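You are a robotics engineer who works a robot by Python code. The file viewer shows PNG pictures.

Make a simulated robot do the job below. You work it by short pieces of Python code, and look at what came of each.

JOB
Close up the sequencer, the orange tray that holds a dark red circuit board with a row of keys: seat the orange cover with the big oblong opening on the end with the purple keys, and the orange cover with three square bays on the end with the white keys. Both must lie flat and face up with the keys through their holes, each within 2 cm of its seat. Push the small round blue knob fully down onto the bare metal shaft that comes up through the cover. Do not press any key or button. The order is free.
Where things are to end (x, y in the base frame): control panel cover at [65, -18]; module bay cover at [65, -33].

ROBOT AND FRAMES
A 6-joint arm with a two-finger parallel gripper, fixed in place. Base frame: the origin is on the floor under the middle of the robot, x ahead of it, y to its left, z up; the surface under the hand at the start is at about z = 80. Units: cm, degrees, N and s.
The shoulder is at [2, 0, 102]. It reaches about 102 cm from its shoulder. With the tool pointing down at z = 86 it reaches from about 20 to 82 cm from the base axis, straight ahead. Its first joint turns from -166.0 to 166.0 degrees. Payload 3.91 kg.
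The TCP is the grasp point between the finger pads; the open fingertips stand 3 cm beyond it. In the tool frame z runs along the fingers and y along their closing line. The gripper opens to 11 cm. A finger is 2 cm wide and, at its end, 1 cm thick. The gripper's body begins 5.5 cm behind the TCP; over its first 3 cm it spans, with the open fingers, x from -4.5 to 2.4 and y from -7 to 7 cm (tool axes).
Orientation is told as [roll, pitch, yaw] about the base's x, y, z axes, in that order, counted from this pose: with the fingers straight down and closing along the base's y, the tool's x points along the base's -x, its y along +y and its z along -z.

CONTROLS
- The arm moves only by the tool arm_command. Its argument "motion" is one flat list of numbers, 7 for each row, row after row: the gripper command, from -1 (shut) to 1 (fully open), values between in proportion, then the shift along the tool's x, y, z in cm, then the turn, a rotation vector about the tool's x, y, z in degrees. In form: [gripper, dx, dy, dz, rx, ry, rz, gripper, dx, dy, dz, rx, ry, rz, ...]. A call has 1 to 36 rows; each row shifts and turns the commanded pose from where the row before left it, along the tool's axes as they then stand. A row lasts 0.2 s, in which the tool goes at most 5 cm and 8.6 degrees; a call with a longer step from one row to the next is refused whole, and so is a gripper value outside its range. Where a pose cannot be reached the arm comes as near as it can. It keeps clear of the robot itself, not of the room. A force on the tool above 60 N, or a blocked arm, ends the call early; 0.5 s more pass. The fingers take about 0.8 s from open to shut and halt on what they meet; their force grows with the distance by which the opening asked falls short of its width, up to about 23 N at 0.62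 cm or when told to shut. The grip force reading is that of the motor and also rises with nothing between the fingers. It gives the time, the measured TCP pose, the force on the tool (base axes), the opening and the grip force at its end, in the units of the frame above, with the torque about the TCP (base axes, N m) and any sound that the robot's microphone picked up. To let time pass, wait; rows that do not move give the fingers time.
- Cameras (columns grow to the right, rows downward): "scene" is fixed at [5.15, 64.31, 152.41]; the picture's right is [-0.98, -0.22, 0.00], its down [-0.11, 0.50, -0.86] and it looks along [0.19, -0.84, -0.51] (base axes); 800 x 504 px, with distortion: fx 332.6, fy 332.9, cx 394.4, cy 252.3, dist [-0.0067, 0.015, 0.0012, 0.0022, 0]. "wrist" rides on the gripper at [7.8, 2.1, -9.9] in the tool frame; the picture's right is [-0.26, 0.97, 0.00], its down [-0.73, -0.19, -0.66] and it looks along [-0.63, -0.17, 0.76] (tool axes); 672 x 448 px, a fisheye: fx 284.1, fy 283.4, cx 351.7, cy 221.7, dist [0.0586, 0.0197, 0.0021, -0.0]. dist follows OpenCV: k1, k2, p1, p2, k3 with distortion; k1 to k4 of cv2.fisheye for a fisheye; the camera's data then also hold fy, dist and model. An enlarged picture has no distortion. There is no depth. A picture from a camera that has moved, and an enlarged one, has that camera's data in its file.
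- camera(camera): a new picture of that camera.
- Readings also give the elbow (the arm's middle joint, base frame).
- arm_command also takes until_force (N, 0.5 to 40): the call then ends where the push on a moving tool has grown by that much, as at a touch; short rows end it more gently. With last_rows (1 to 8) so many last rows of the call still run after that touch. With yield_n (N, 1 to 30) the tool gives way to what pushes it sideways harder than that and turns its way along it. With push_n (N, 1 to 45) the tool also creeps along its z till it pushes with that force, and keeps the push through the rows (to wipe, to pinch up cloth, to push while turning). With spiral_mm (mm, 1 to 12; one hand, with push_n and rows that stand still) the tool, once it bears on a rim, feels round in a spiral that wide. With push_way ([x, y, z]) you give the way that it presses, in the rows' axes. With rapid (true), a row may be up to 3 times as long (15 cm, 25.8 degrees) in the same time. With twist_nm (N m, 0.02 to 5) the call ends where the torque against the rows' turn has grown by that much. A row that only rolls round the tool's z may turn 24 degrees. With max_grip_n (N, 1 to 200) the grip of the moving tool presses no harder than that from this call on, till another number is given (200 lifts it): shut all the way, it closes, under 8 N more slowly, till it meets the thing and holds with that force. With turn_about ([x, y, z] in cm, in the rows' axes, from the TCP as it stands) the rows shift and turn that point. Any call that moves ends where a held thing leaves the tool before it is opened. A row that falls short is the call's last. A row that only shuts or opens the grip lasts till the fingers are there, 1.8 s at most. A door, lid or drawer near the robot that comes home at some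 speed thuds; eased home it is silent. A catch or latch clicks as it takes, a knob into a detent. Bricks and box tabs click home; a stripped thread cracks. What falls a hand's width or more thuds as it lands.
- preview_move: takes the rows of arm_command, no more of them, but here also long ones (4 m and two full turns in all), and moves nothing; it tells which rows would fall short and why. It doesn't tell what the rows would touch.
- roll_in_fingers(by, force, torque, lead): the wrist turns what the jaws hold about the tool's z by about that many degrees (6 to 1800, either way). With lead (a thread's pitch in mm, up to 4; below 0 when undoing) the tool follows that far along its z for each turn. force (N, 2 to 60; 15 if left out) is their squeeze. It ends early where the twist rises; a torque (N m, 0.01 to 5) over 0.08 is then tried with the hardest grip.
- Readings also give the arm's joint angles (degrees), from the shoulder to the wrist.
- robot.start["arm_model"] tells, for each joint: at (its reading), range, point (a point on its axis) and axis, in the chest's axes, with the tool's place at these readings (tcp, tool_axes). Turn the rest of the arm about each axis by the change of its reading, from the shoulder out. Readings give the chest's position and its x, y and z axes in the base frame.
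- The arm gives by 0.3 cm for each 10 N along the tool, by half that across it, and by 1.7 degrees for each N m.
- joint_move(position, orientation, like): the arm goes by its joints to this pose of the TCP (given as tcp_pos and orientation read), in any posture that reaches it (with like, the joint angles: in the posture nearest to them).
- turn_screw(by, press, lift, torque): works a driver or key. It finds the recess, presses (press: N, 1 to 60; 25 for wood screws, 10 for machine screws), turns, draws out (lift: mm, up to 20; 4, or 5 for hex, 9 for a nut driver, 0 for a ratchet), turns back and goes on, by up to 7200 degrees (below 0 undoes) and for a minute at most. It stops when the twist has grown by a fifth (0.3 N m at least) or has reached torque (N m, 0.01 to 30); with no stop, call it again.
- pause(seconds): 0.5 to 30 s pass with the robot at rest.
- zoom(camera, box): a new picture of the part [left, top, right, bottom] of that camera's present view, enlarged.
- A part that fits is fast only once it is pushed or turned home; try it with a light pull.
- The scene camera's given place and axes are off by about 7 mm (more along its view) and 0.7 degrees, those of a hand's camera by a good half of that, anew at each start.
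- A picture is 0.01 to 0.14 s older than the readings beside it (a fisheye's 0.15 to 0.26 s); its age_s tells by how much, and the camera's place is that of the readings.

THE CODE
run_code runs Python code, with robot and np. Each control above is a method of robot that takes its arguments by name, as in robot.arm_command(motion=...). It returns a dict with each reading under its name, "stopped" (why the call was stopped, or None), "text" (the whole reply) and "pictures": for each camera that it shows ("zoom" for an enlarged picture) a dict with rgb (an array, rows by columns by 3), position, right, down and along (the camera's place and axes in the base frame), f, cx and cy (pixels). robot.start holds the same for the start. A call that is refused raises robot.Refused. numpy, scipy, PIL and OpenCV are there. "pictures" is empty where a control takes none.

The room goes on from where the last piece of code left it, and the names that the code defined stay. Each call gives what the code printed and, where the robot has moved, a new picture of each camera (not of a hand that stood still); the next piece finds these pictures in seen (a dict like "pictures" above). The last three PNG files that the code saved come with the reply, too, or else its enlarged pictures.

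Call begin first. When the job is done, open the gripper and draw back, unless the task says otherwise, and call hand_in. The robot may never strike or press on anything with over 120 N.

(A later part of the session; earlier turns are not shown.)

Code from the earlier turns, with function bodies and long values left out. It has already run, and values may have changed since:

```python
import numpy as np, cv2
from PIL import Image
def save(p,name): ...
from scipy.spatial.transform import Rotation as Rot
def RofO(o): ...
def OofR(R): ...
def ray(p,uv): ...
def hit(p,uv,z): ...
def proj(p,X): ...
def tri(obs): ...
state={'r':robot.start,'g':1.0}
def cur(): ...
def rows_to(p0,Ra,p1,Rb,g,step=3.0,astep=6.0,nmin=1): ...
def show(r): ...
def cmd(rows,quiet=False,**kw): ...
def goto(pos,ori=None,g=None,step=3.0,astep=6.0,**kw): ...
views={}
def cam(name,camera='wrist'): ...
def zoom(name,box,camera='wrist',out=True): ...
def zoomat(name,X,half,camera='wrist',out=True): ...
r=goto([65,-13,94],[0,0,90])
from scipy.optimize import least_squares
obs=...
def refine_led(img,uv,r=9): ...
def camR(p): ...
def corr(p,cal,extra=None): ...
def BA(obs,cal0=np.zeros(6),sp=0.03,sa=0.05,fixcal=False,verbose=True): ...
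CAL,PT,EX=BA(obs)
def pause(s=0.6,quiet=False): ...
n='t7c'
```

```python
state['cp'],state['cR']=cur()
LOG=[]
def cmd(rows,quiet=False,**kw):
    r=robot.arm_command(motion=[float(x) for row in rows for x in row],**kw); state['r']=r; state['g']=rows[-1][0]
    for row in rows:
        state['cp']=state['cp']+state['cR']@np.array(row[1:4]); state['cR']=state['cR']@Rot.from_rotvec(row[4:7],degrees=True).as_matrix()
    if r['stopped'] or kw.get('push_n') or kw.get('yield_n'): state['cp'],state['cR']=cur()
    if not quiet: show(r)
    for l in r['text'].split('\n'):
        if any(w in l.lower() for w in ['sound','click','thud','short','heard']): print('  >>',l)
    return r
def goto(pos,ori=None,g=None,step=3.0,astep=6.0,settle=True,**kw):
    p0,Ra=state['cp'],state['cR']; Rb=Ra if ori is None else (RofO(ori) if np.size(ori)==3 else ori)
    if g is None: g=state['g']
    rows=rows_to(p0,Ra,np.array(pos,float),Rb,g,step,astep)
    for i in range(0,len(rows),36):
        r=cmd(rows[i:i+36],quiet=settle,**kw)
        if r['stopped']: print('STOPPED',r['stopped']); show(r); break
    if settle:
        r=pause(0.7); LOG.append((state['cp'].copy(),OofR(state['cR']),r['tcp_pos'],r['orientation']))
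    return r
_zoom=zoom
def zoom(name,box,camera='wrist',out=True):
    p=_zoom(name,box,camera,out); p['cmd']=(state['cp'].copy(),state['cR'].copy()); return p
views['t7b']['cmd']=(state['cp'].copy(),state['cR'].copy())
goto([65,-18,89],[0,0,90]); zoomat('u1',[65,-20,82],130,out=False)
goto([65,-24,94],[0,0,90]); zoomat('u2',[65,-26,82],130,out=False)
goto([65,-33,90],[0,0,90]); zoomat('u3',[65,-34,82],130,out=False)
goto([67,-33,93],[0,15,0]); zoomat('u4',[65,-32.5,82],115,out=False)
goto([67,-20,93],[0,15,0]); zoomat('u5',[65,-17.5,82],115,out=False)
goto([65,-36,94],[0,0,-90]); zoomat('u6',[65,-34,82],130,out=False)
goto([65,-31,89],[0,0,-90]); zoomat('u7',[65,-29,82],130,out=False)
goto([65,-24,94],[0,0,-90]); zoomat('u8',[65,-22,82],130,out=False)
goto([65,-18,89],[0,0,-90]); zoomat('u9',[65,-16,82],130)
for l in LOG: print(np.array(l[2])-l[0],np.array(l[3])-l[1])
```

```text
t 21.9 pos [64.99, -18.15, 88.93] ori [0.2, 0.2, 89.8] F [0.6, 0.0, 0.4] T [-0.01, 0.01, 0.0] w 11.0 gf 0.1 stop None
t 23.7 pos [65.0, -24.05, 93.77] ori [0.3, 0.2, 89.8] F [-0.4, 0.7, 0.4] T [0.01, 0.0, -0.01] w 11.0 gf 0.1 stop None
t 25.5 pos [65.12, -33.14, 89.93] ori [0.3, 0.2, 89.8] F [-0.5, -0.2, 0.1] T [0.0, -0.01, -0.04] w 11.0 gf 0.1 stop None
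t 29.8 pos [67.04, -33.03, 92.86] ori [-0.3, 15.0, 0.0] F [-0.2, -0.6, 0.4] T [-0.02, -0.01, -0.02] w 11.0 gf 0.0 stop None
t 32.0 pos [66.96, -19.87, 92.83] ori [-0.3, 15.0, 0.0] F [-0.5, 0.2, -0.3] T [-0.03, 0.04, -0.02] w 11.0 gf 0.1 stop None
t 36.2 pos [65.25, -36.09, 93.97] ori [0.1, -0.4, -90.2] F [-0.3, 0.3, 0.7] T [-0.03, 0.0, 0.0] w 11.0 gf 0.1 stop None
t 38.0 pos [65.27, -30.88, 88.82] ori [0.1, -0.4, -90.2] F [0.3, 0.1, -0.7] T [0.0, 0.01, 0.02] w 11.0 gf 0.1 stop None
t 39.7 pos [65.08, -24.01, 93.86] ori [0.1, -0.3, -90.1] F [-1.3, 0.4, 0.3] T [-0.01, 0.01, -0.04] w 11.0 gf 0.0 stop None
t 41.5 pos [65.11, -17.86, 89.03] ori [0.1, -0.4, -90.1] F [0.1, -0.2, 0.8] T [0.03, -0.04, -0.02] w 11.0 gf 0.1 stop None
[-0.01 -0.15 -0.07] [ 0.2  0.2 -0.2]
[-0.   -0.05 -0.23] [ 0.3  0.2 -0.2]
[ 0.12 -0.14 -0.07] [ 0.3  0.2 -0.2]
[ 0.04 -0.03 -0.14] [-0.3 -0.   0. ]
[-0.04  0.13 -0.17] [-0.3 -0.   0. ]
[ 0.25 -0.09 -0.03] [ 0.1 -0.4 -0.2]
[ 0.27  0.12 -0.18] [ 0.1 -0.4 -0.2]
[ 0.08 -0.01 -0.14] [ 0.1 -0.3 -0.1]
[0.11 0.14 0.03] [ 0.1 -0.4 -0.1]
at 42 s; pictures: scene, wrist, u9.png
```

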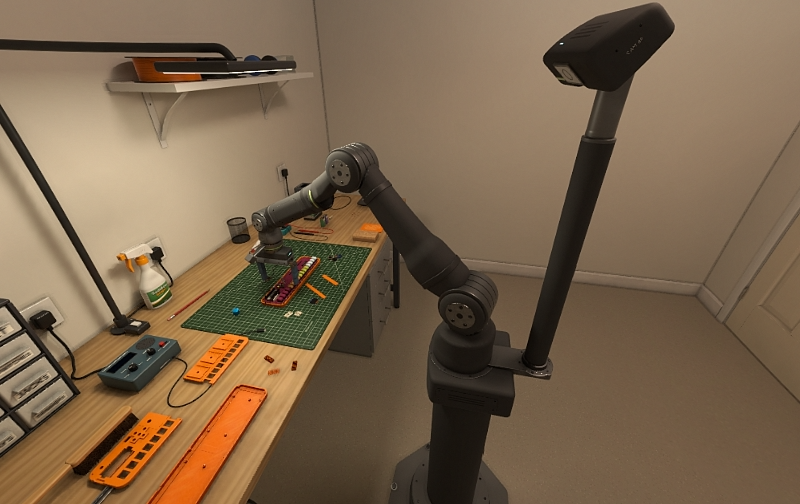

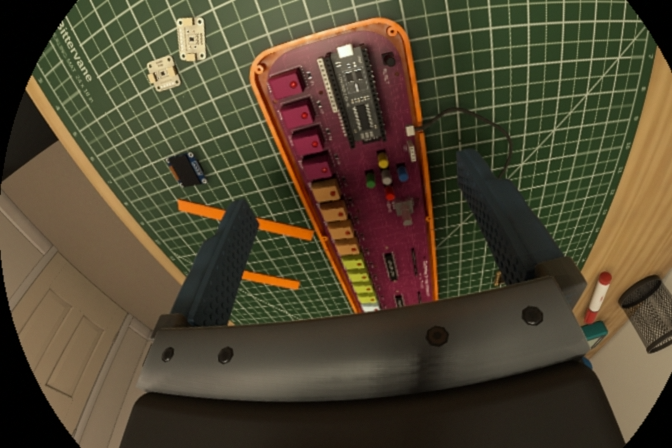

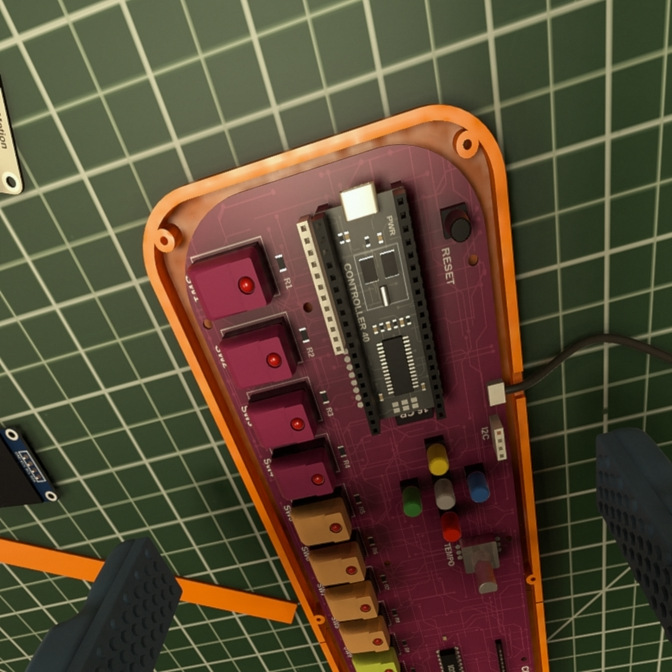

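```python
# tight shape from old views with loose poses
CAL0,PT0,EX0=BA(obs,sp=0.4,sa=1.0)
def ortho(p,x0,x1,y0,y1,z,res):
    # picture: up = +x, left = +y
    xs=np.arange(x1,x0,-res); ys=np.arange(y1,y0,-res)
    Y,X=np.meshgrid(ys,xs); P=np.stack([X.ravel(),Y.ravel(),np.full(X.size,z)],1)
    Xc=P-p['position']; c=np.stack([Xc@p['right'],Xc@p['down'],Xc@p['along']],1)
    if 'dist' in p: uv=proj(p,P)
    else: uv=np.stack([p['f']*c[:,0]/c[:,2]+p['cx'],p['f']*c[:,1]/c[:,2]+p['cy']],1)
    uv=uv.astype(np.float32).reshape(X.shape+(2,))
    return cv2.remap(p['rgb'],uv[...,0],uv[...,1],cv2.INTER_CUBIC)
def match(pref,Xref,pnew,Xg,h=0.3,srch=0.9,res=0.015):
    T=ortho(pref,Xref[0]-h,Xref[0]+h,Xref[1]-h,Xref[1]+h,Xref[2],res)
    S=ortho(pnew,Xg[0]-srch,Xg[0]+srch,Xg[1]-srch,Xg[1]+srch,Xg[2],res)
    m=cv2.matchTemplate(S,T,cv2.TM_CCOEFF_NORMED); _,mx,_,loc=cv2.minMaxLoc(m)
    X=np.array([Xg[0]+srch-loc[1]*res-h,Xg[1]+srch-loc[0]*res-h,Xg[2]])
    return proj(pnew,X)[0],mx
obs2={}
for vn in ['t7b']+['u%d'%i for i in range(1,10)]:
    pn=corr(views[vn],CAL0); o={}
    for k,X in PT0.items():
        uv=proj(pn,X)[0]
        if not(20<uv[0]<652 and 20<uv[1]<652): continue
        best=None
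        for v in obs:
            if k in obs[v]:
                pr=corr(views[v],CAL0,EX0[v]); Xr=hit(pr,obs[v][k],X[2])[0]
                u,mx=match(pr,Xr,pn,X,h=0.28)
                if best is None or mx>best[1]: best=(u,mx)
        if best[1]>0.85: o[k]=tuple(best[0])
    obs2[vn]=o; print(vn,len(o))
CAL,PT,EX=BA(obs2,sp=0.06,sa=0.1)
for k,v in PT.items(): print(k,v)
```

```text
cal [ 0.18 -0.19 -0.1   0.2   0.04 -0.06]
t2a [-0.19 -0.17  0.1   0.36  0.31  0.42] rms px 0.35
t3a [0.05 0.45 0.05 0.1  0.31 0.07] rms px 0.39
t4a [ 0.13  0.18 -0.19 -0.72  0.32  0.81] rms px 0.27
t5a [-0.07 -0.33  0.12  0.66 -0.59 -0.02] rms px 1.25
t6a [-0.1  -0.07 -0.03 -0.02  0.09 -1.8 ] rms px 0.25
t7a [ 0.17 -0.03 -0.04 -0.19 -0.48  0.27] rms px 0.3
t7b 12
u1 18
u2 22
u3 16
u4 15
u5 17
u6 12
u7 15
u8 22
u9 16
cal [ 0.03 -0.4   0.33  0.16  0.34 -0.18]
t7b [-0.01 -0.01 -0.01 -0.01  0.   -0.04] rms px 0.26
u1 [ 0.03 -0.04 -0.02 -0.03 -0.05  0.04] rms px 0.46
u2 [-0.01  0.08 -0.1   0.    0.01  0.12] rms px 0.92
u3 [-0.01  0.01  0.07  0.1  -0.02 -0.08] rms px 0.45
u4 [-0.11 -0.02 -0.03 -0.01  0.14 -0.03] rms px 1.42
u5 [ 0.04 -0.01  0.04  0.02  0.01 -0.03] rms px 0.82
u6 [ 0.03 -0.01 -0.    0.02 -0.03 -0.01] rms px 0.28
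u7 [ 0.12 -0.03  0.01 -0.03 -0.17 -0.  ] rms px 1.1
u8 [-0.09  0.    0.05 -0.05  0.09  0.07] rms px 0.66
u9 [-0.01  0.04 -0.02 -0.01  0.04 -0.04] rms px 0.43
A [ 61.72 -11.47  82.04]
B [ 61.33 -24.88  82.09]
C [ 69.64 -24.91  82.12]
D [ 61.65 -40.74  82.2 ]
E [ 69.16 -40.82  82.18]
L1 [ 63.61 -12.66  83.4 ]
L10 [ 63.59 -28.88  83.43]
L11 [ 63.58 -30.68  83.43]
L12 [ 63.57 -32.47  83.44]
L13 [ 63.57 -34.25  83.46]
L14 [ 63.57 -36.04  83.46]
L15 [ 63.57 -37.83  83.47]
L16 [ 63.55 -39.62  83.49]
L2 [ 63.62 -14.48  83.39]
L3 [ 63.61 -16.28  83.4 ]
L4 [ 63.6  -18.08  83.43]
L5 [ 63.6  -19.9   83.42]
L6 [ 63.6  -21.69  83.44]
L7 [ 63.59 -23.48  83.43]
L8 [ 63.59 -25.29  83.44]
L9 [ 63.59 -27.08  83.4 ]
S1 [ 59.69 -25.89  80.88]
S2 [ 60.19 -25.09  80.76]
blu [ 68.15 -19.91  83.33]
grn [ 66.07 -19.9   83.27]
gry [ 67.1  -19.9   83.32]
red [ 67.1  -21.18  83.32]
yel [ 67.13 -18.64  83.27]
at 42 s; pictures: none, as the robot has not moved
```

```python
goto([66,-10,95],[0,0,-90],settle=False)
goto([67,9,93],[0,0,-90]); zoomat('b1',[67,11,81],135)
goto([67,14,89],[0,0,-90]); zoomat('b2',[67,14,81],135)
```

```text
t 42.7 pos [66.03, -10.04, 94.85] ori [0.1, -0.4, -90.1] F [0.1, -0.1, 0.2] T [0.03, 0.0, 0.02] w 11.0 gf 0.1 stop None
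t 45.3 pos [67.07, 8.95, 92.65] ori [0.0, -0.4, -90.1] F [0.1, 0.2, 0.9] T [-0.04, -0.03, 0.0] w 11.0 gf 0.0 stop None
t 46.9 pos [66.97, 13.93, 88.62] ori [0.1, -0.3, -90.1] F [-0.2, 0.4, -0.1] T [0.02, -0.04, 0.02] w 11.0 gf 0.0 stop None
at 47 s; pictures: scene, wrist, b1.png, b2.png
```

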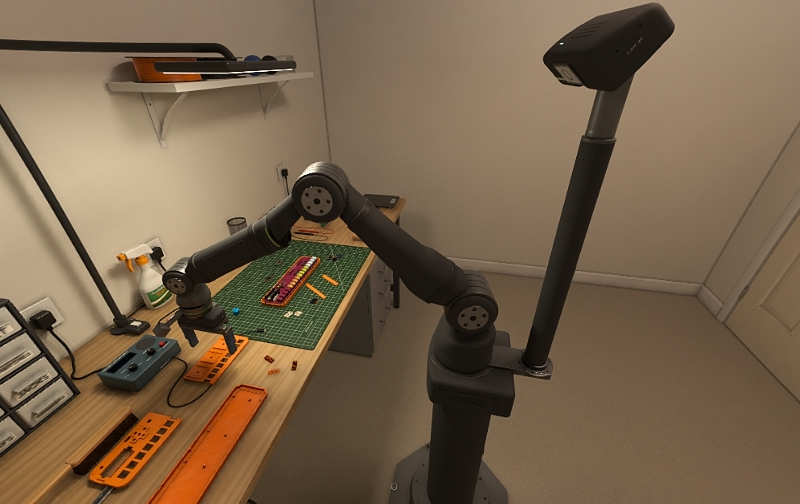

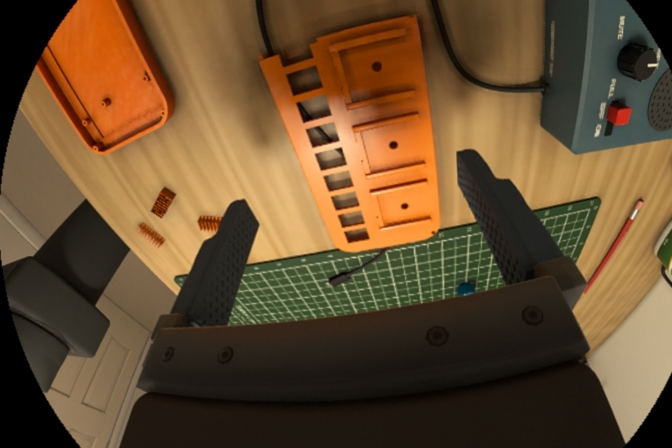

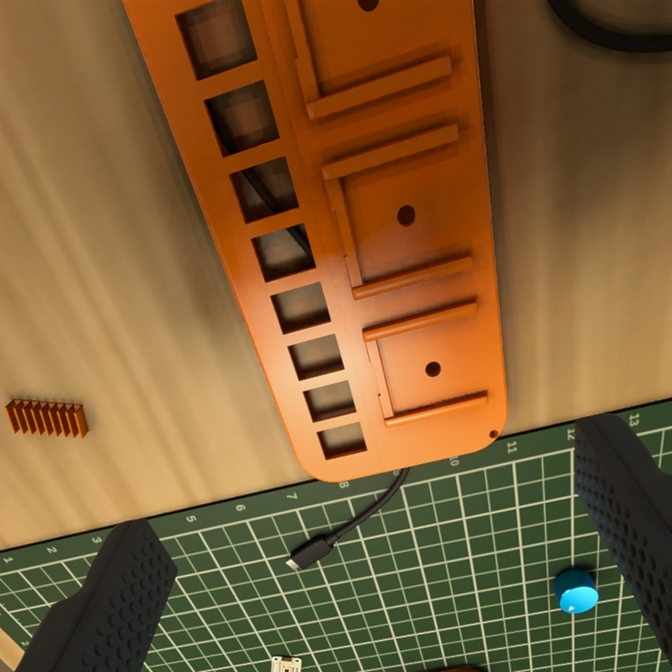

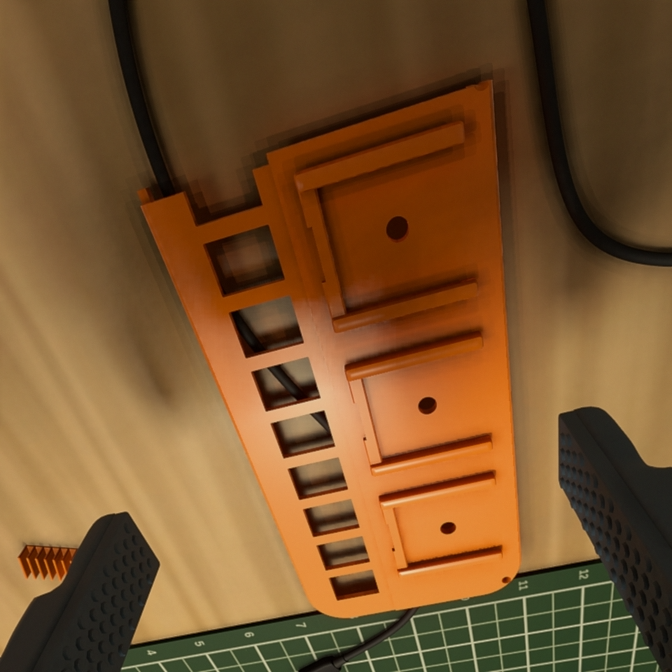

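```python
goto([67,22,91],[0,0,-90]); zoomat('b3',[67,18,81],110)
goto([67,33,93],[0,0,-90]); zoomat('c1',[67,35,81],135)
goto([67,39,90],[0,0,-90]); zoomat('c2',[67,38,81],135)
```

```text
t 48.6 pos [66.97, 22.04, 90.67] ori [0.0, -0.3, -90.1] F [0.5, 0.0, -1.3] T [0.0, 0.01, -0.02] w 11.0 gf 0.0 stop None
t 50.6 pos [66.85, 32.8, 92.53] ori [0.1, -0.4, -90.0] F [-0.9, -1.0, 0.3] T [0.04, -0.02, 0.02] w 11.0 gf 0.1 stop None
t 52.4 pos [66.95, 38.95, 89.33] ori [0.1, -0.3, -90.1] F [-1.2, 0.6, 0.8] T [-0.01, 0.01, -0.02] w 11.0 gf 0.2 stop None
at 52 s; pictures: scene, wrist, b3.png, c1.png, c2.png
```

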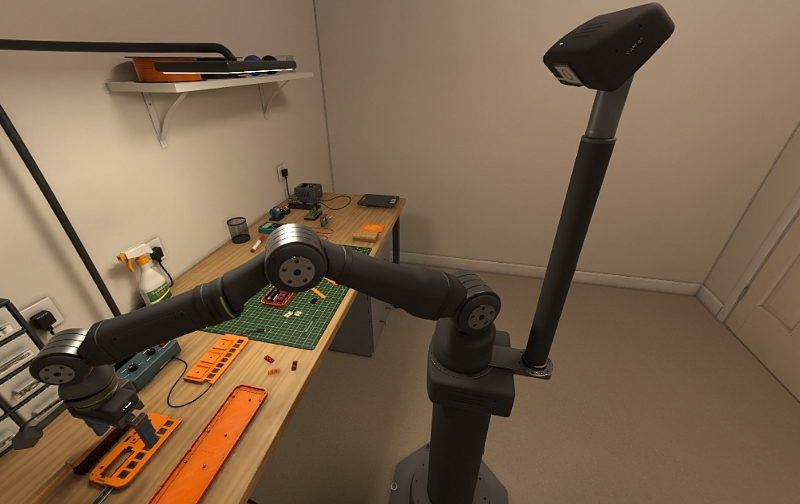

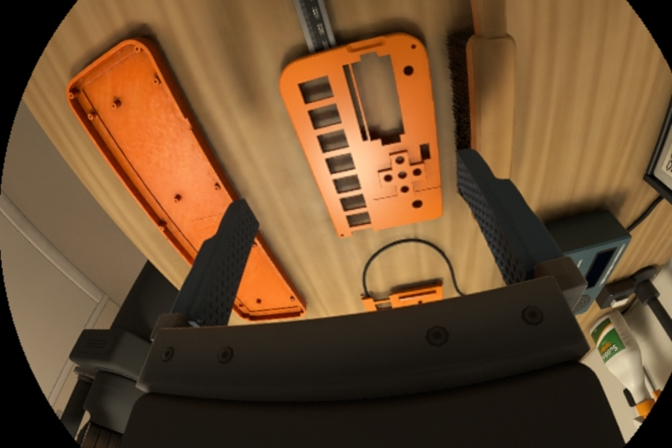

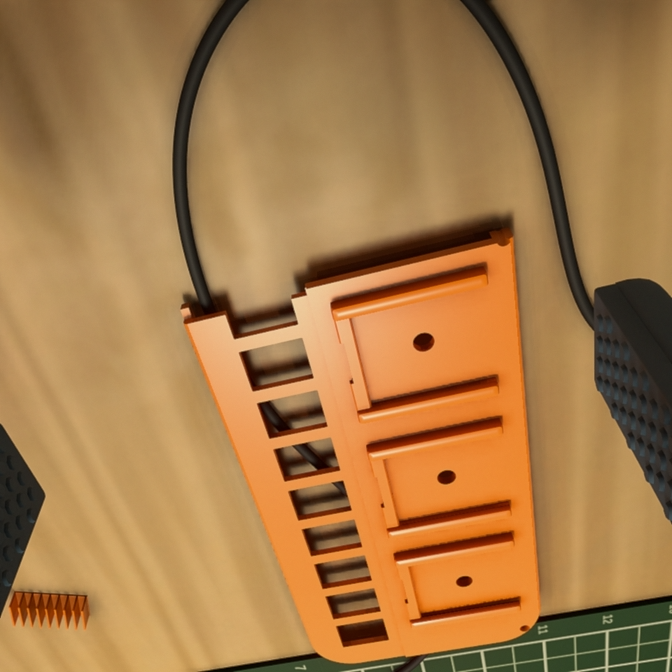

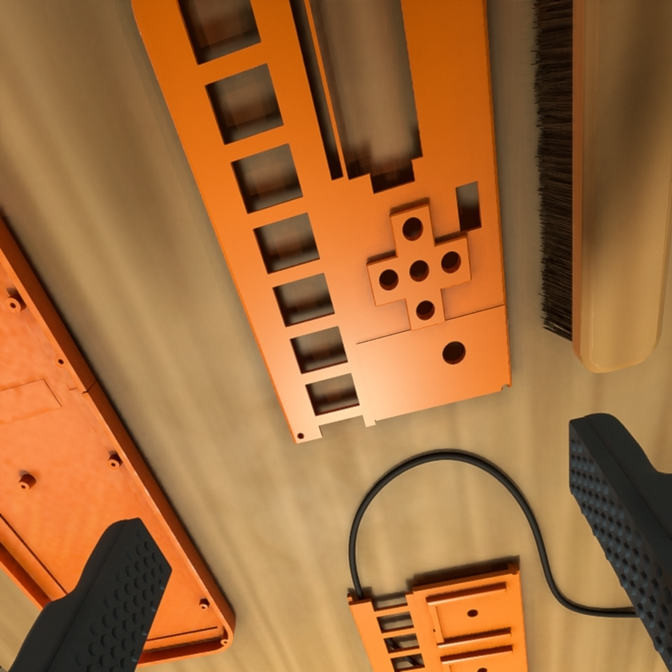

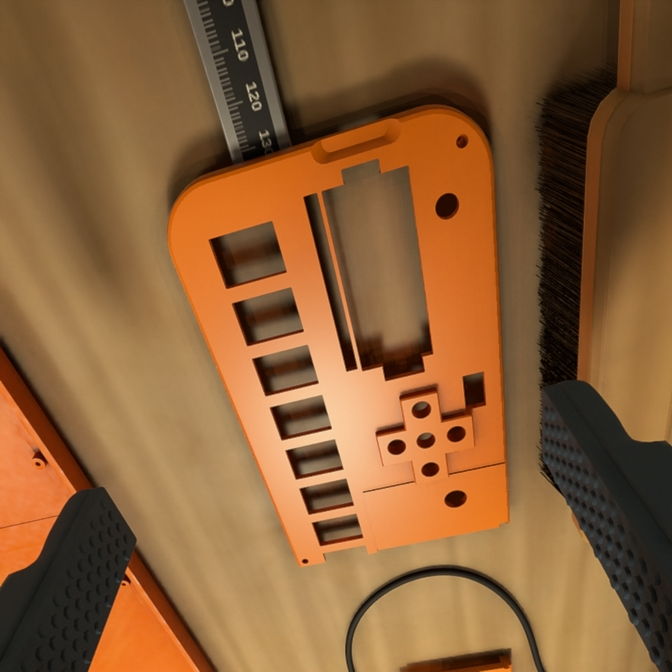

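```python
goto([66,37,94],[0,0,-90],settle=False)
goto([70,37,92],[0,0,0]); zoomat('c3',[68,37,81],125)
goto([67,37,90],[0,0,90]); zoomat('c4',[68,37,81],135)
goto([67,11,90],[0,0,90]); zoomat('b4',[67,11,81],135)
```

```text
t 53.2 pos [65.83, 37.1, 93.42] ori [0.1, -0.3, -90.1] F [0.4, 0.0, -0.1] T [0.04, -0.03, 0.0] w 11.0 gf 0.0 stop None
t 57.6 pos [70.0, 36.96, 91.42] ori [-0.3, 0.2, 0.0] F [-0.2, -0.5, -0.5] T [0.0, -0.01, -0.01] w 11.0 gf 0.0 stop None
t 61.6 pos [67.05, 36.95, 89.5] ori [-0.1, 0.1, 90.1] F [-0.2, 0.7, -1.0] T [0.0, 0.02, 0.01] w 11.0 gf 0.1 stop None
t 64.5 pos [67.27, 11.07, 89.72] ori [0.0, 0.2, 90.2] F [1.2, 0.7, -0.7] T [-0.02, 0.02, -0.02] w 11.0 gf 0.1 stop None
at 65 s; pictures: scene, wrist, c3.png, c4.png, b4.png
```

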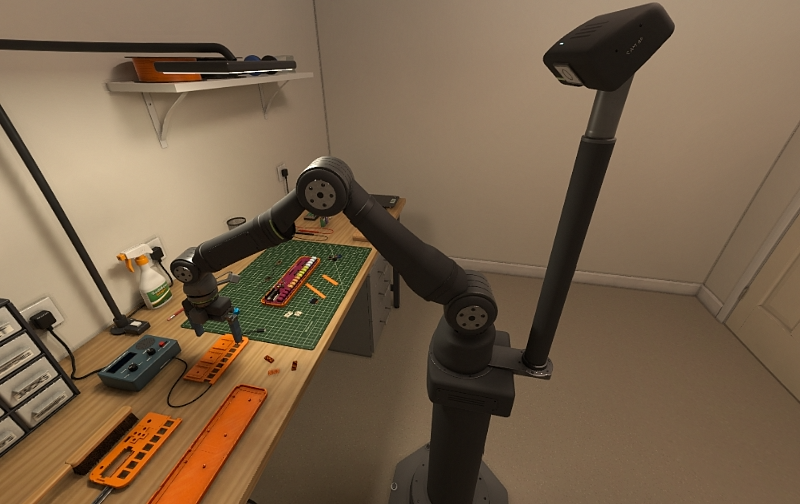

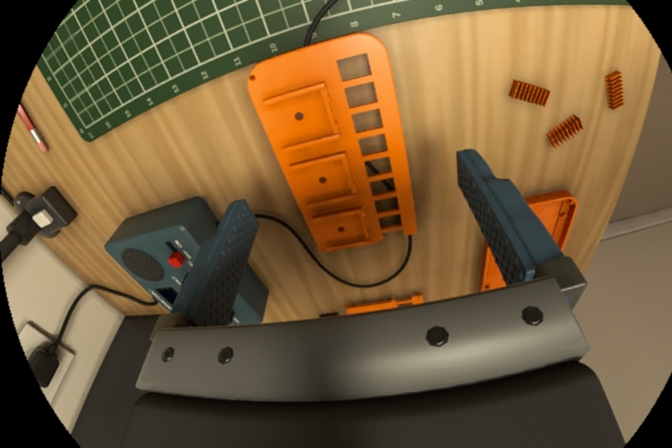

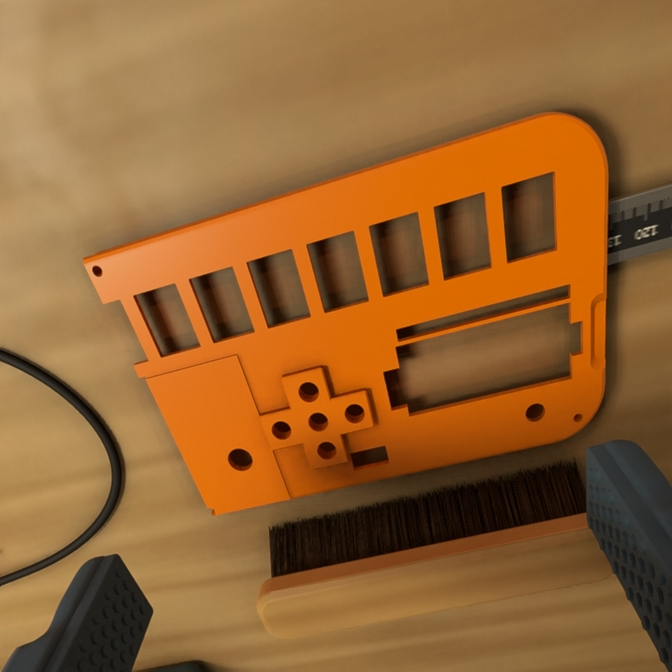

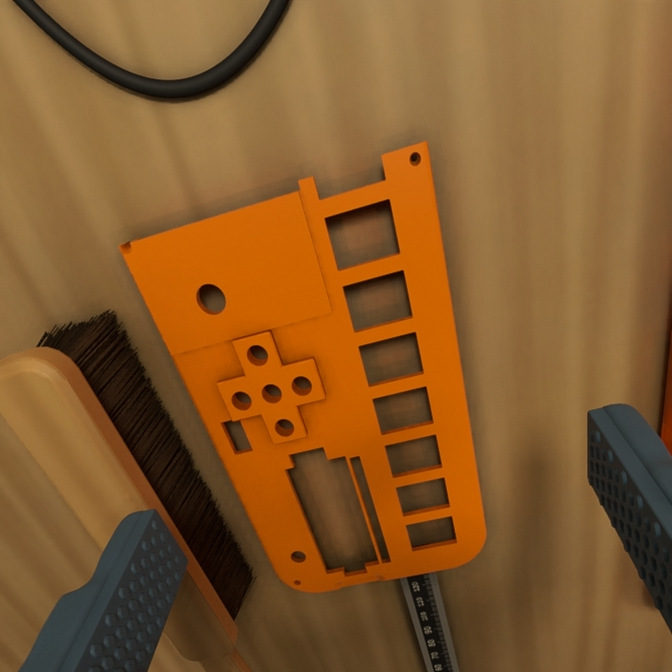

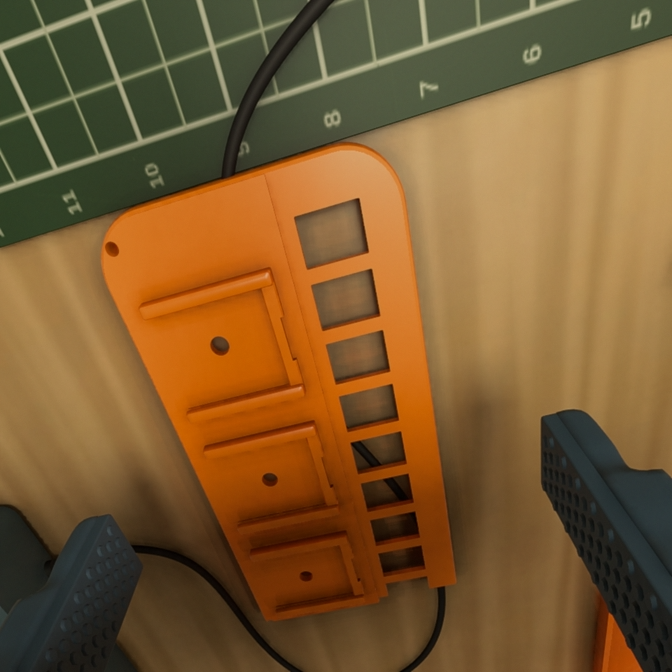

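```python
def H(n,*c): return {'k%d%s'%(n,s):u for s,u in zip('abcd',c) if u}
ob={
'b1':dict(H2=(406,215),H3=(433,369),E=(493,434),**H(9,(175,15),None,(258,62),(194,81)),**H(16,(317,431),(359,421),(367,450),(326,460))),
'b2':dict(H1=(397,228),H2=(428,405),H3=(448,528),E=(506,580),**H(9,(204,244),(269,225),(285,279),(223,297)),**H(16,(329,578),(372,569),(379,592),(338,601))),
'b3':dict(H1=(423,341),H2=(446,477),H3=(464,581),E=(524,628),**H(9,(239,351),(301,337),(314,377),(254,391)),**H(16,(336,626),(383,618),(389,638),(343,646))),
'b4':dict(H3=(220,345),H2=(269,479),H1=(306,576),E=(111,249),**H(16,(368,253),(307,269),(294,215),(359,198)),**H(9,(425,567),(385,575),(380,553),(422,545)))}
oc={
'c1':dict(sh=(454,352),B=(300,436),gry=(419,270),yel=(413,229),red=(425,310),grn=(389,280),blu=(451,262),**H(7,(305,384),(351,372),(359,404),(315,416)),**H(2,(205,85),(268,63),(282,124),(222,145))),
'c2':dict(sh=(456,498),B=(305,561),gry=(425,440),yel=(421,409),red=(430,469),grn=(397,447),blu=(456,434),rs=(447,206),F=(462,141),**H(1,(209,239),(273,221),(287,272),(225,289)),**H(2,(232,302),(293,287),(304,331),(245,346)),**H(7,(312,522),(357,514),(363,537),(319,546))),
'c3':dict(sh=(240,459),B=(97,271),gry=(318,421),yel=(354,412),red=(281,430),grn=(309,391),blu=(326,450),rs=(534,411),F=(578,417),**H(1,(554,172),(556,248),(508,260),(501,185)),**H(7,(176,283),(200,346),(161,357),(134,296))),
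'c4':dict(sh=(211,298),B=(415,158),gry=(272,393),red=(257,355),yel=(285,427),grn=(301,385),blu=(241,401),rs=(298,556),F=(297,582),**H(7,(400,252),(338,271),(325,218),(390,199)),**H(1,(456,541),(414,550),(408,524),(451,515)))}
_,PB,EB=BA(ob,CAL,sp=0.06,sa=0.1,fixcal=True)
for k,v in PB.items(): print(k,v)
_,PC,EC=BA(oc,CAL,sp=0.06,sa=0.1,fixcal=True)
for k,v in PC.items(): print(k,v)
from PIL import ImageDraw
def grid(img,x0,x1,y0,y1,res,step=1):
    im=Image.fromarray(img); d=ImageDraw.Draw(im,'RGBA')
    for x in np.arange(np.ceil(x0),x1,step):
        v=(x1-x)/res; d.line([(0,v),(im.width,v)],fill=(0,255,255,70)); d.text((2,v-10),'%g'%x,fill=(255,255,255))
    for y in np.arange(np.ceil(y0),y1,step):
        u=(y1-y)/res; d.line([(u,0),(u,im.height)],fill=(0,255,255,70)); d.text((u+2,2),'%g'%y,fill=(255,255,255))
    return im
def osave(p,x0,x1,y0,y1,z,name,res=0.02): grid(ortho(p,x0,x1,y0,y1,z,res),x0,x1,y0,y1,res).save(name)
osave(corr(views['b2'],CAL,EB['b2']),61,76,1,23,PB['k9a'][2],'a.png')
osave(corr(views['c3'],CAL,EC['c3']),61,78,27,47,PC['k1a'][2],'b.png')
osave(corr(views['t2a'],CAL0,EX0['t2a']),58,73,-29,-9,PT0['A'][2],'c.png')
```

```text
cal [ 0.03 -0.4   0.33  0.16  0.34 -0.18]
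b1 [ 0.   -0.06  0.01 -0.06 -0.01 -0.04] rms px 0.59
b2 [ 0.02  0.05 -0.06  0.1  -0.03  0.02] rms px 0.33
b3 [-0.   -0.02  0.09 -0.1   0.02  0.08] rms px 0.49
b4 [-0.02  0.02 -0.02  0.01  0.02 -0.05] rms px 0.55
E [71.83  4.87 81.4 ]
H1 [69.9  18.46 81.27]
H2 [69.9  13.33 81.32]
H3 [69.87  8.18 81.35]
k16a [64.79  6.8  81.31]
k16b [66.6   6.78 81.28]
k16c [66.59  5.39 81.22]
k16d [64.77  5.43 81.31]
k9a [64.8  19.4  81.12]
k9b [66.61 19.37 81.12]
k9c [66.62 17.99 81.14]
k9d [64.78 18.04 81.21]
cal [ 0.03 -0.4   0.33  0.16  0.34 -0.18]
c1 [ 0.03  0.07 -0.07  0.08 -0.04  0.03] rms px 0.33
c2 [ 0.06 -0.06  0.04 -0.1  -0.06 -0.01] rms px 0.47
c3 [-0.04 -0.    0.01 -0.01  0.02  0.07] rms px 0.43
c4 [-0.05 -0.    0.01  0.03  0.08 -0.04] rms px 0.49
B [64.2  30.84 81.4 ]
F [72.05 44.1  81.67]
blu [71.04 35.75 81.83]
grn [68.96 35.75 81.79]
gry [69.98 35.77 81.79]
k1a [65.1  43.61 81.63]
k1b [66.9  43.6  81.63]
k1c [66.86 42.26 81.61]
k1d [65.05 42.25 81.63]
k2a [65.07 41.84 81.57]
k2b [66.95 41.81 81.66]
k2c [66.89 40.49 81.66]
k2d [65.   40.48 81.61]
k7a [65.06 32.87 81.38]
k7b [66.89 32.88 81.46]
k7c [66.87 31.54 81.39]
k7d [65.05 31.55 81.44]
red [69.98 34.48 81.78]
rs [71.54 42.74 81.6 ]
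sh [70.77 32.65 81.45]
yel [70.   37.   81.79]
at 65 s; pictures: a.png, b.png, c.png
```

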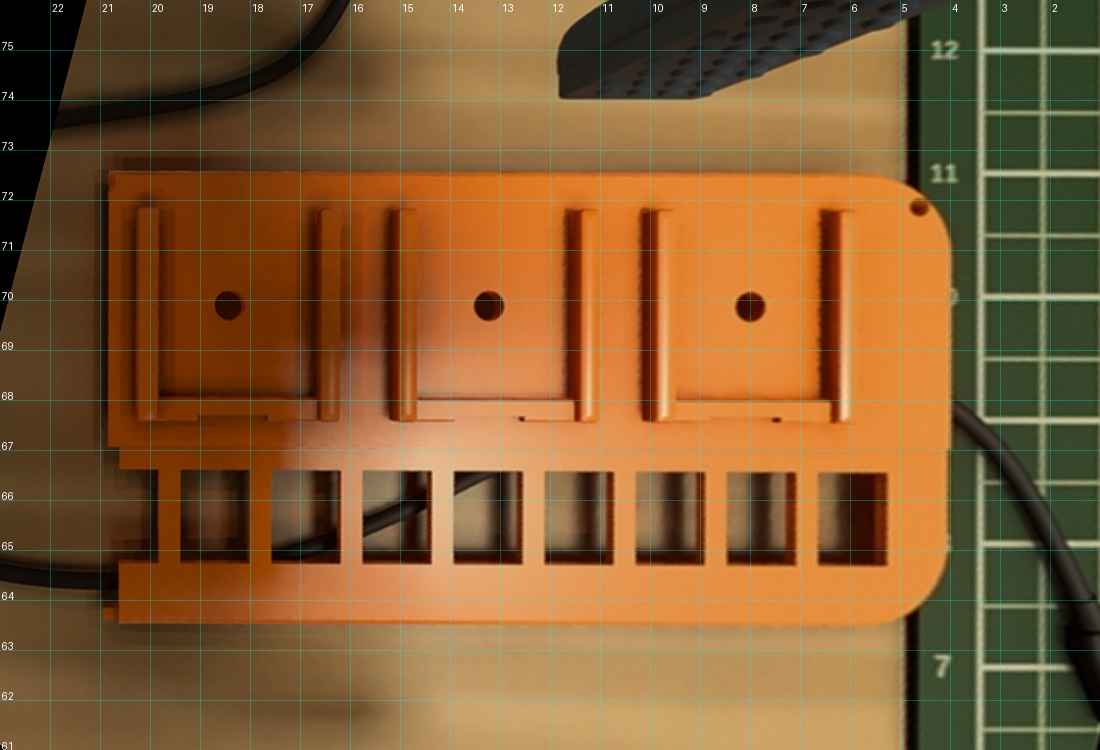

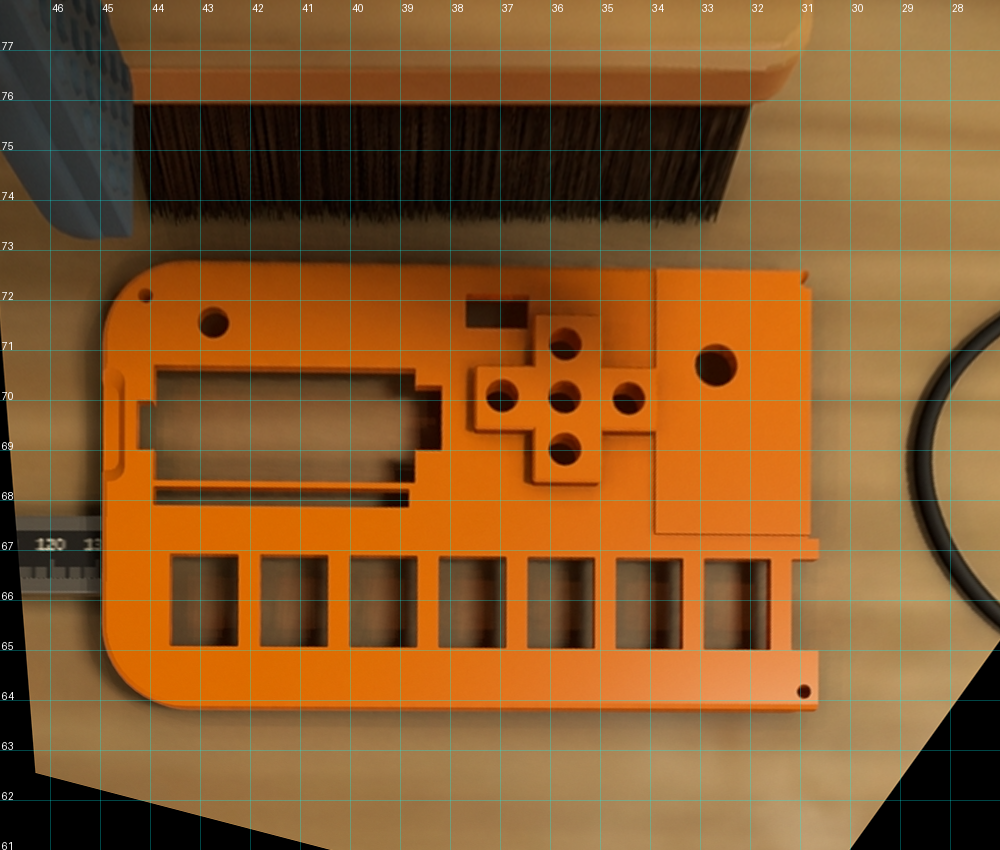

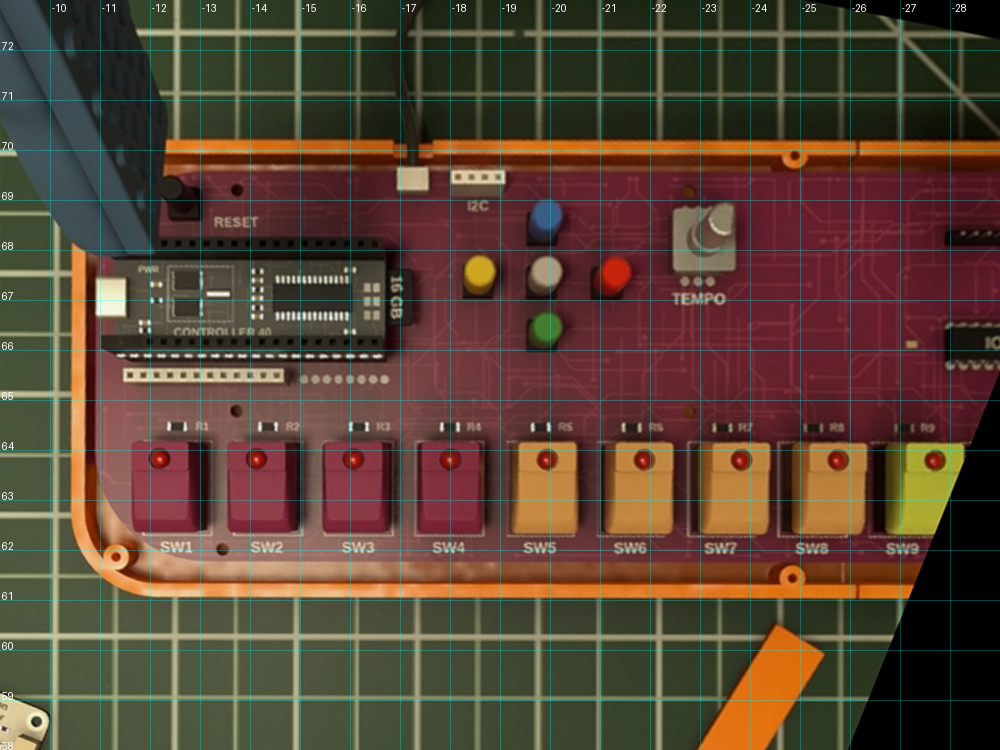

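```python
p=zoom('f1',[190,130,330,270],out=False); q=zoom('f2',[420,100,560,240],out=False)
tp,tR=p['tcp']
for v,s,n in [(p,-1,'a.png'),(q,1,'b.png')]:
    im=Image.fromarray(v['rgb']); d=ImageDraw.Draw(im)
    for c,colr in [(corr(v,CAL),(255,0,0)),(v,(0,255,0))]:
        for z in [3,0]:
            pts=np.array([[1,s*5.5,z],[-1,s*5.5,z],[-1,s*6.5,z],[1,s*6.5,z],[1,s*5.5,z]])@tR.T+tp
            d.line([tuple(u) for u in proj(c,pts)],fill=colr)
    im.save(n)
def edge(v1,e1,u1,v2,e2,u2):
    out=[]
    A=[];b=[]
    for v,e,u in [(v1,e1,u1),(v2,e2,u2)]:
        c=corr(views[v],CAL,e); d=ray(c,u); n=np.cross(d[0],d[1]); n/=np.linalg.norm(n)
        A.append([n[0],n[2]]); b.append(n@c['position']-n[1]*37.8)
    return np.linalg.solve(A,b)
print('bristle base',edge('c1',EC['c1'],[(534,20),(545,320)],'c3',EC['c3'],[(272,525),(573,461)]))
print('wood low',edge('c1',EC['c1'],[(571,20),(572,320)],'c3',EC['c3'],[(275,575),(583,513)]))
print('wood top',edge('c1',EC['c1'],[(585,20),(581,320)],'c3',EC['c3'],[(275,593),(583,530)]))
print('cover far',edge('c1',EC['c1'],[(487,20),(510,380)],'c3',EC['c3'],[(215,515),(560,442)]))
```

```text
bristle base [74.29 80.48]
wood low [74.29 83.87]
wood top [74.28 84.86]
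cover far [72.77 81.55]
at 65 s; pictures: a.png, b.png
```

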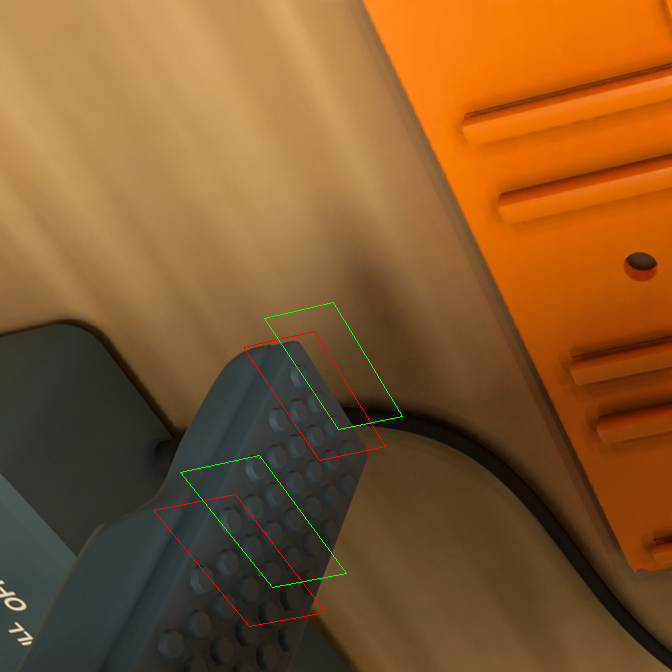

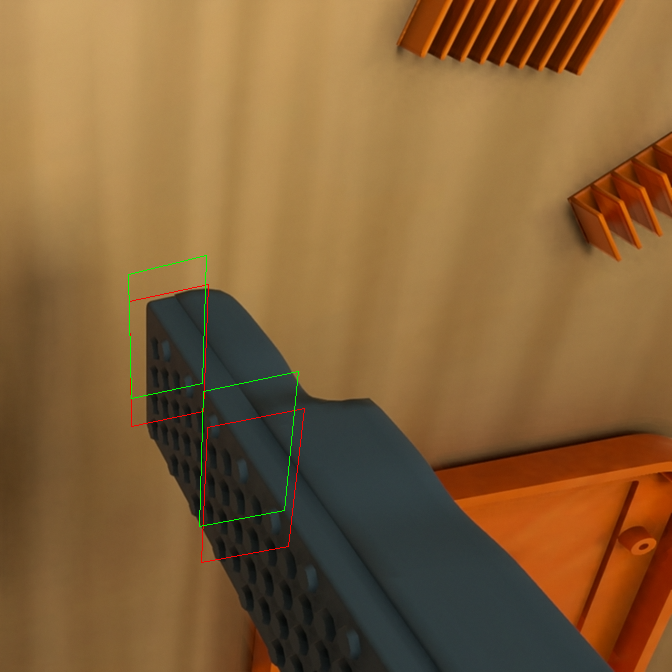

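```python
# camera axes in tool frame
Rct=tR.T@camR(q)
CALb=CAL.copy(); CALb[:3]+=Rct.T@np.array([0,0,0.45])
def intool(v,cal):
    c=corr(v,cal); tp,tR=v['tcp']; c=dict(c); c['position']=tR.T@(c['position']-tp)
    for k in['right','down','along']: c[k]=tR.T@c[k]
    return c
for v,pts in [(q,[(148,303),(205,289),(232,297),(300,392),(320,401),(370,399),(440,472),(520,560),(600,670),(385,670)]),(p,[(300,345),(250,346),(215,385),(160,495),(95,530),(50,600),(5,670),(125,670)])]:
    c=intool(v,CALb); d=ray(c,pts); t=(1-c['position'][0])/d[:,0]; print(c['position']+d*t[:,None])
def gotoR(pos,ori=None,tol=0.12,**kw):
    # aim so that the reading comes to pos
    off=np.array(state['r']['tcp_pos'])-state['cp']
    r=goto(np.array(pos)-off,ori,**kw)
    e=np.array(pos)-np.array(r['tcp_pos'])
    if np.abs(e).max()>tol and not r['stopped']: r=goto(state['cp']+e,None)
    return r
gotoR([68.05,12.4,85.5],[0,-0.2,89.8])
zoomat('b5',[68,11,80.8],150)
```

```text
[[ 1.    5.7   3.32]
 [ 1.    6.42  3.35]
 [ 1.    6.64  3.01]
 [ 1.    6.57  0.75]
 [ 1.    6.68  0.52]
 [ 1.    7.12  0.38]
 [ 1.    7.17 -0.96]
 [ 1.    7.19 -2.26]
 [ 1.    7.08 -3.53]
 [ 1.    5.69 -3.2 ]]
[[ 1.   -5.63  3.21]
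 [ 1.   -6.42  3.46]
 [ 1.   -6.64  2.72]
 [ 1.   -6.54  0.71]
 [ 1.   -7.18  0.33]
 [ 1.   -7.22 -0.68]
 [ 1.   -7.26 -1.57]
 [ 1.   -5.8  -1.86]]
t 66.0 pos [67.85, 12.24, 85.37] ori [0.0, 0.1, 90.2] F [-0.1, 0.3, 0.0] T [0.0, -0.01, 0.0] w 11.0 gf 0.2 stop None
t 67.3 pos [68.2, 12.52, 85.55] ori [0.0, 0.1, 90.2] F [0.2, -0.5, 0.1] T [-0.03, -0.05, -0.02] w 11.0 gf 0.1 stop None
at 67 s; pictures: scene, wrist, b5.png
```

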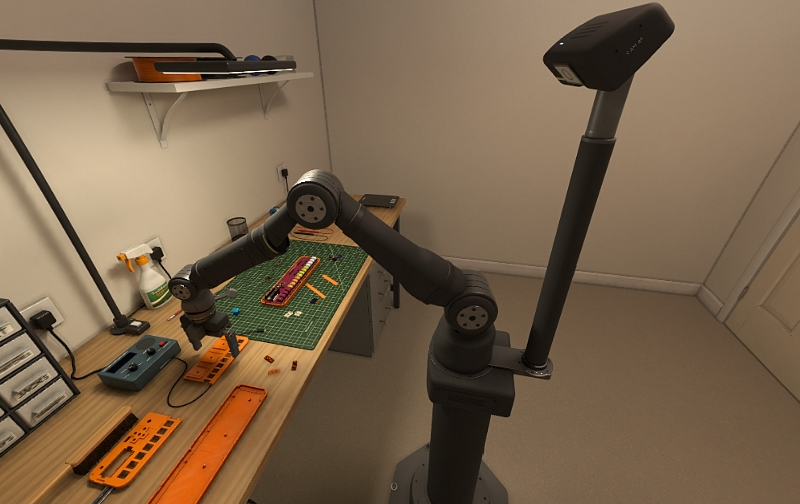

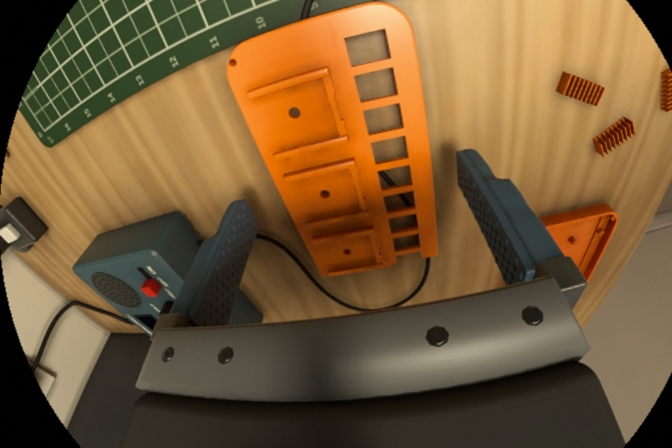

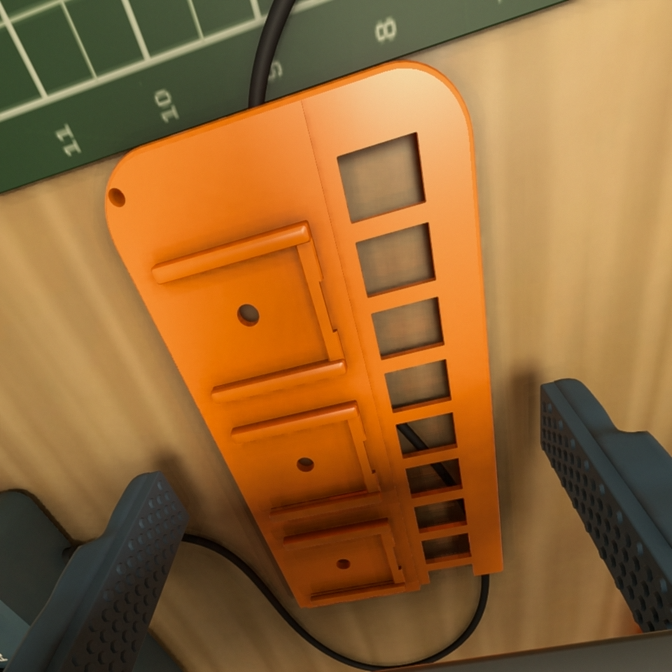

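```python
goto(state['cp']+[-0.1,-0.05,-1.7])
r=cmd([[1,0,0,0.08,0,0,0]]*16,until_force=3)
print(r['text'])
pause(0.7)
zoomat('b6',[68,11,80.8],170)
```

```text
t 68.7 pos [68.14, 12.41, 83.8] ori [0.0, 0.1, 90.2] F [0.5, 0.1, 0.8] T [0.0, -0.01, 0.0] w 11.0 gf 0.0 stop None
t 71.8 pos [68.13, 12.43, 83.0] ori [0.0, 0.1, 90.2] F [0.1, 0.2, -0.3] T [-0.02, 0.0, 0.05] w 11.0 gf 0.1 stop stopped in row 13: the force on the tool changed by as much as was asked; the commanded pose now lies on the row's line, as far along as the tool got
time: 71.8
tcp_pos: [68.13, 12.43, 83.0]
orientation: [0.0, 0.1, 90.2]
ft_force: [0.1, 0.2, -0.3]
wrist_torque: [-0.02, 0.0, 0.05]
width: 11.0
grip_force: 0.1
joint angles: [-10.6, 58.6, 0.0, 62.0, -0.2, 59.4, -79.5]
elbow: [35.51, 6.47, 126.32]
joints allow a turn about the tool's z of: [250.0, -90.0]
chest position: [-0.06, -0.03, 102.02]
chest axes: [[1.0, 0.0, 0.0], [0.0, 1.0, 0.0], [0.0, 0.0, 1.0]]
stopped in row 13: the force on the tool changed by as much as was asked; the commanded pose now lies on the row's line, as far along as the tool got
t 72.5 pos [68.13, 12.43, 83.0] ori [0.0, 0.1, 90.2] F [-0.1, 0.0, 0.1] T [0.01, 0.01, 0.0] w 11.0 gf 0.1 stop None
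at 72 s; pictures: scene, wrist, b6.png
```

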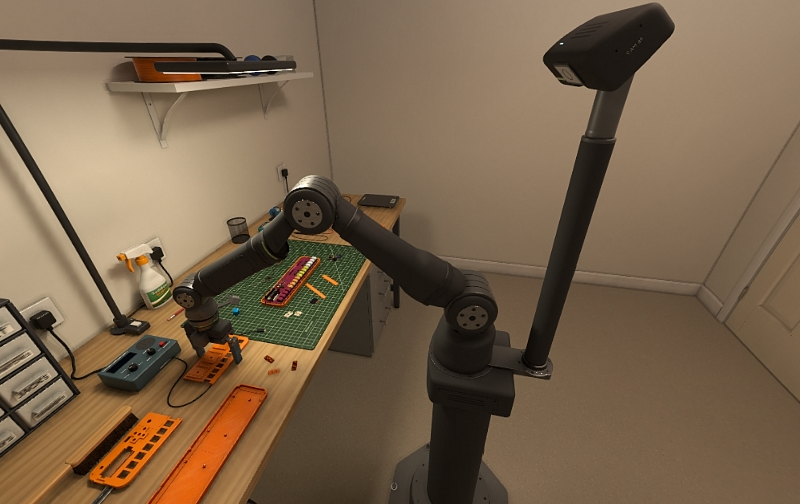

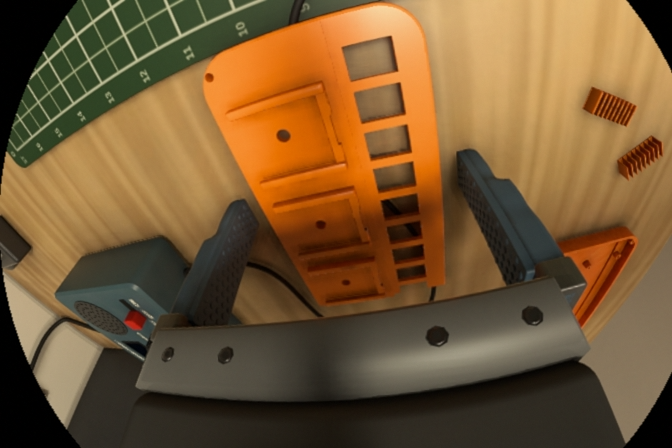

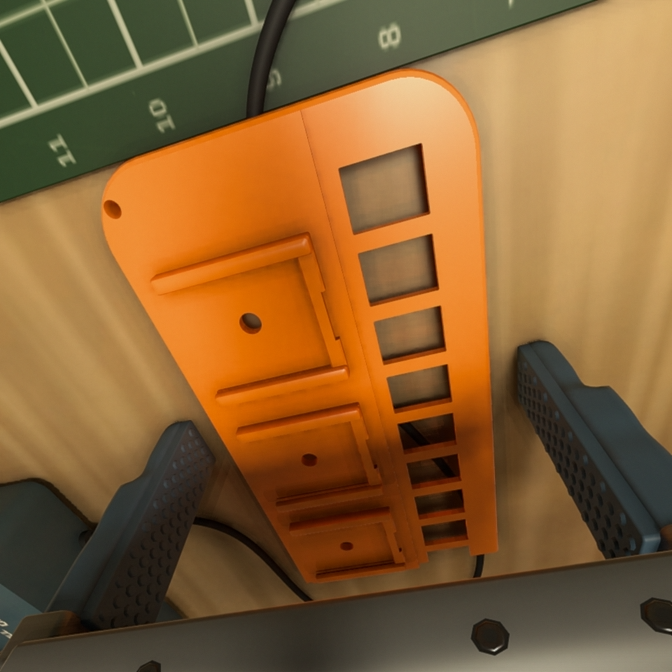

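```python
CAL_old=CAL.copy(); CAL=CALb.copy()
goto(state['cp']+[-0.05,0,0.13])
r=cmd([[0.75,0,0,0,0,0,0]]*3,max_grip_n=16)
r=cmd([[-1,0,0,0,0,0,0]]*6,max_grip_n=16)
pause(0.7)
zoomat('b7',[68,11,80.8],170)
```

```text
t 73.7 pos [68.02, 12.37, 83.07] ori [0.0, 0.1, 90.2] F [0.5, 0.5, -0.6] T [-0.01, 0.02, 0.03] w 11.0 gf 0.1 stop None
t 75.1 pos [68.03, 12.36, 83.08] ori [0.0, 0.2, 90.2] F [0.5, -0.2, -0.1] T [0.01, -0.03, 0.01] w 9.6 gf 0.0 stop None
t 76.9 pos [68.03, 12.36, 83.1] ori [0.0, 0.1, 90.1] F [0.3, 0.0, 0.4] T [0.02, 0.01, 0.0] w 9.01 gf 12.8 stop None
t 77.6 pos [68.03, 12.36, 83.1] ori [0.0, 0.1, 90.1] F [0.4, 0.5, 0.0] T [0.0, 0.02, 0.01] w 9.01 gf 13.3 stop None
at 78 s; pictures: scene, wrist, b7.png
```

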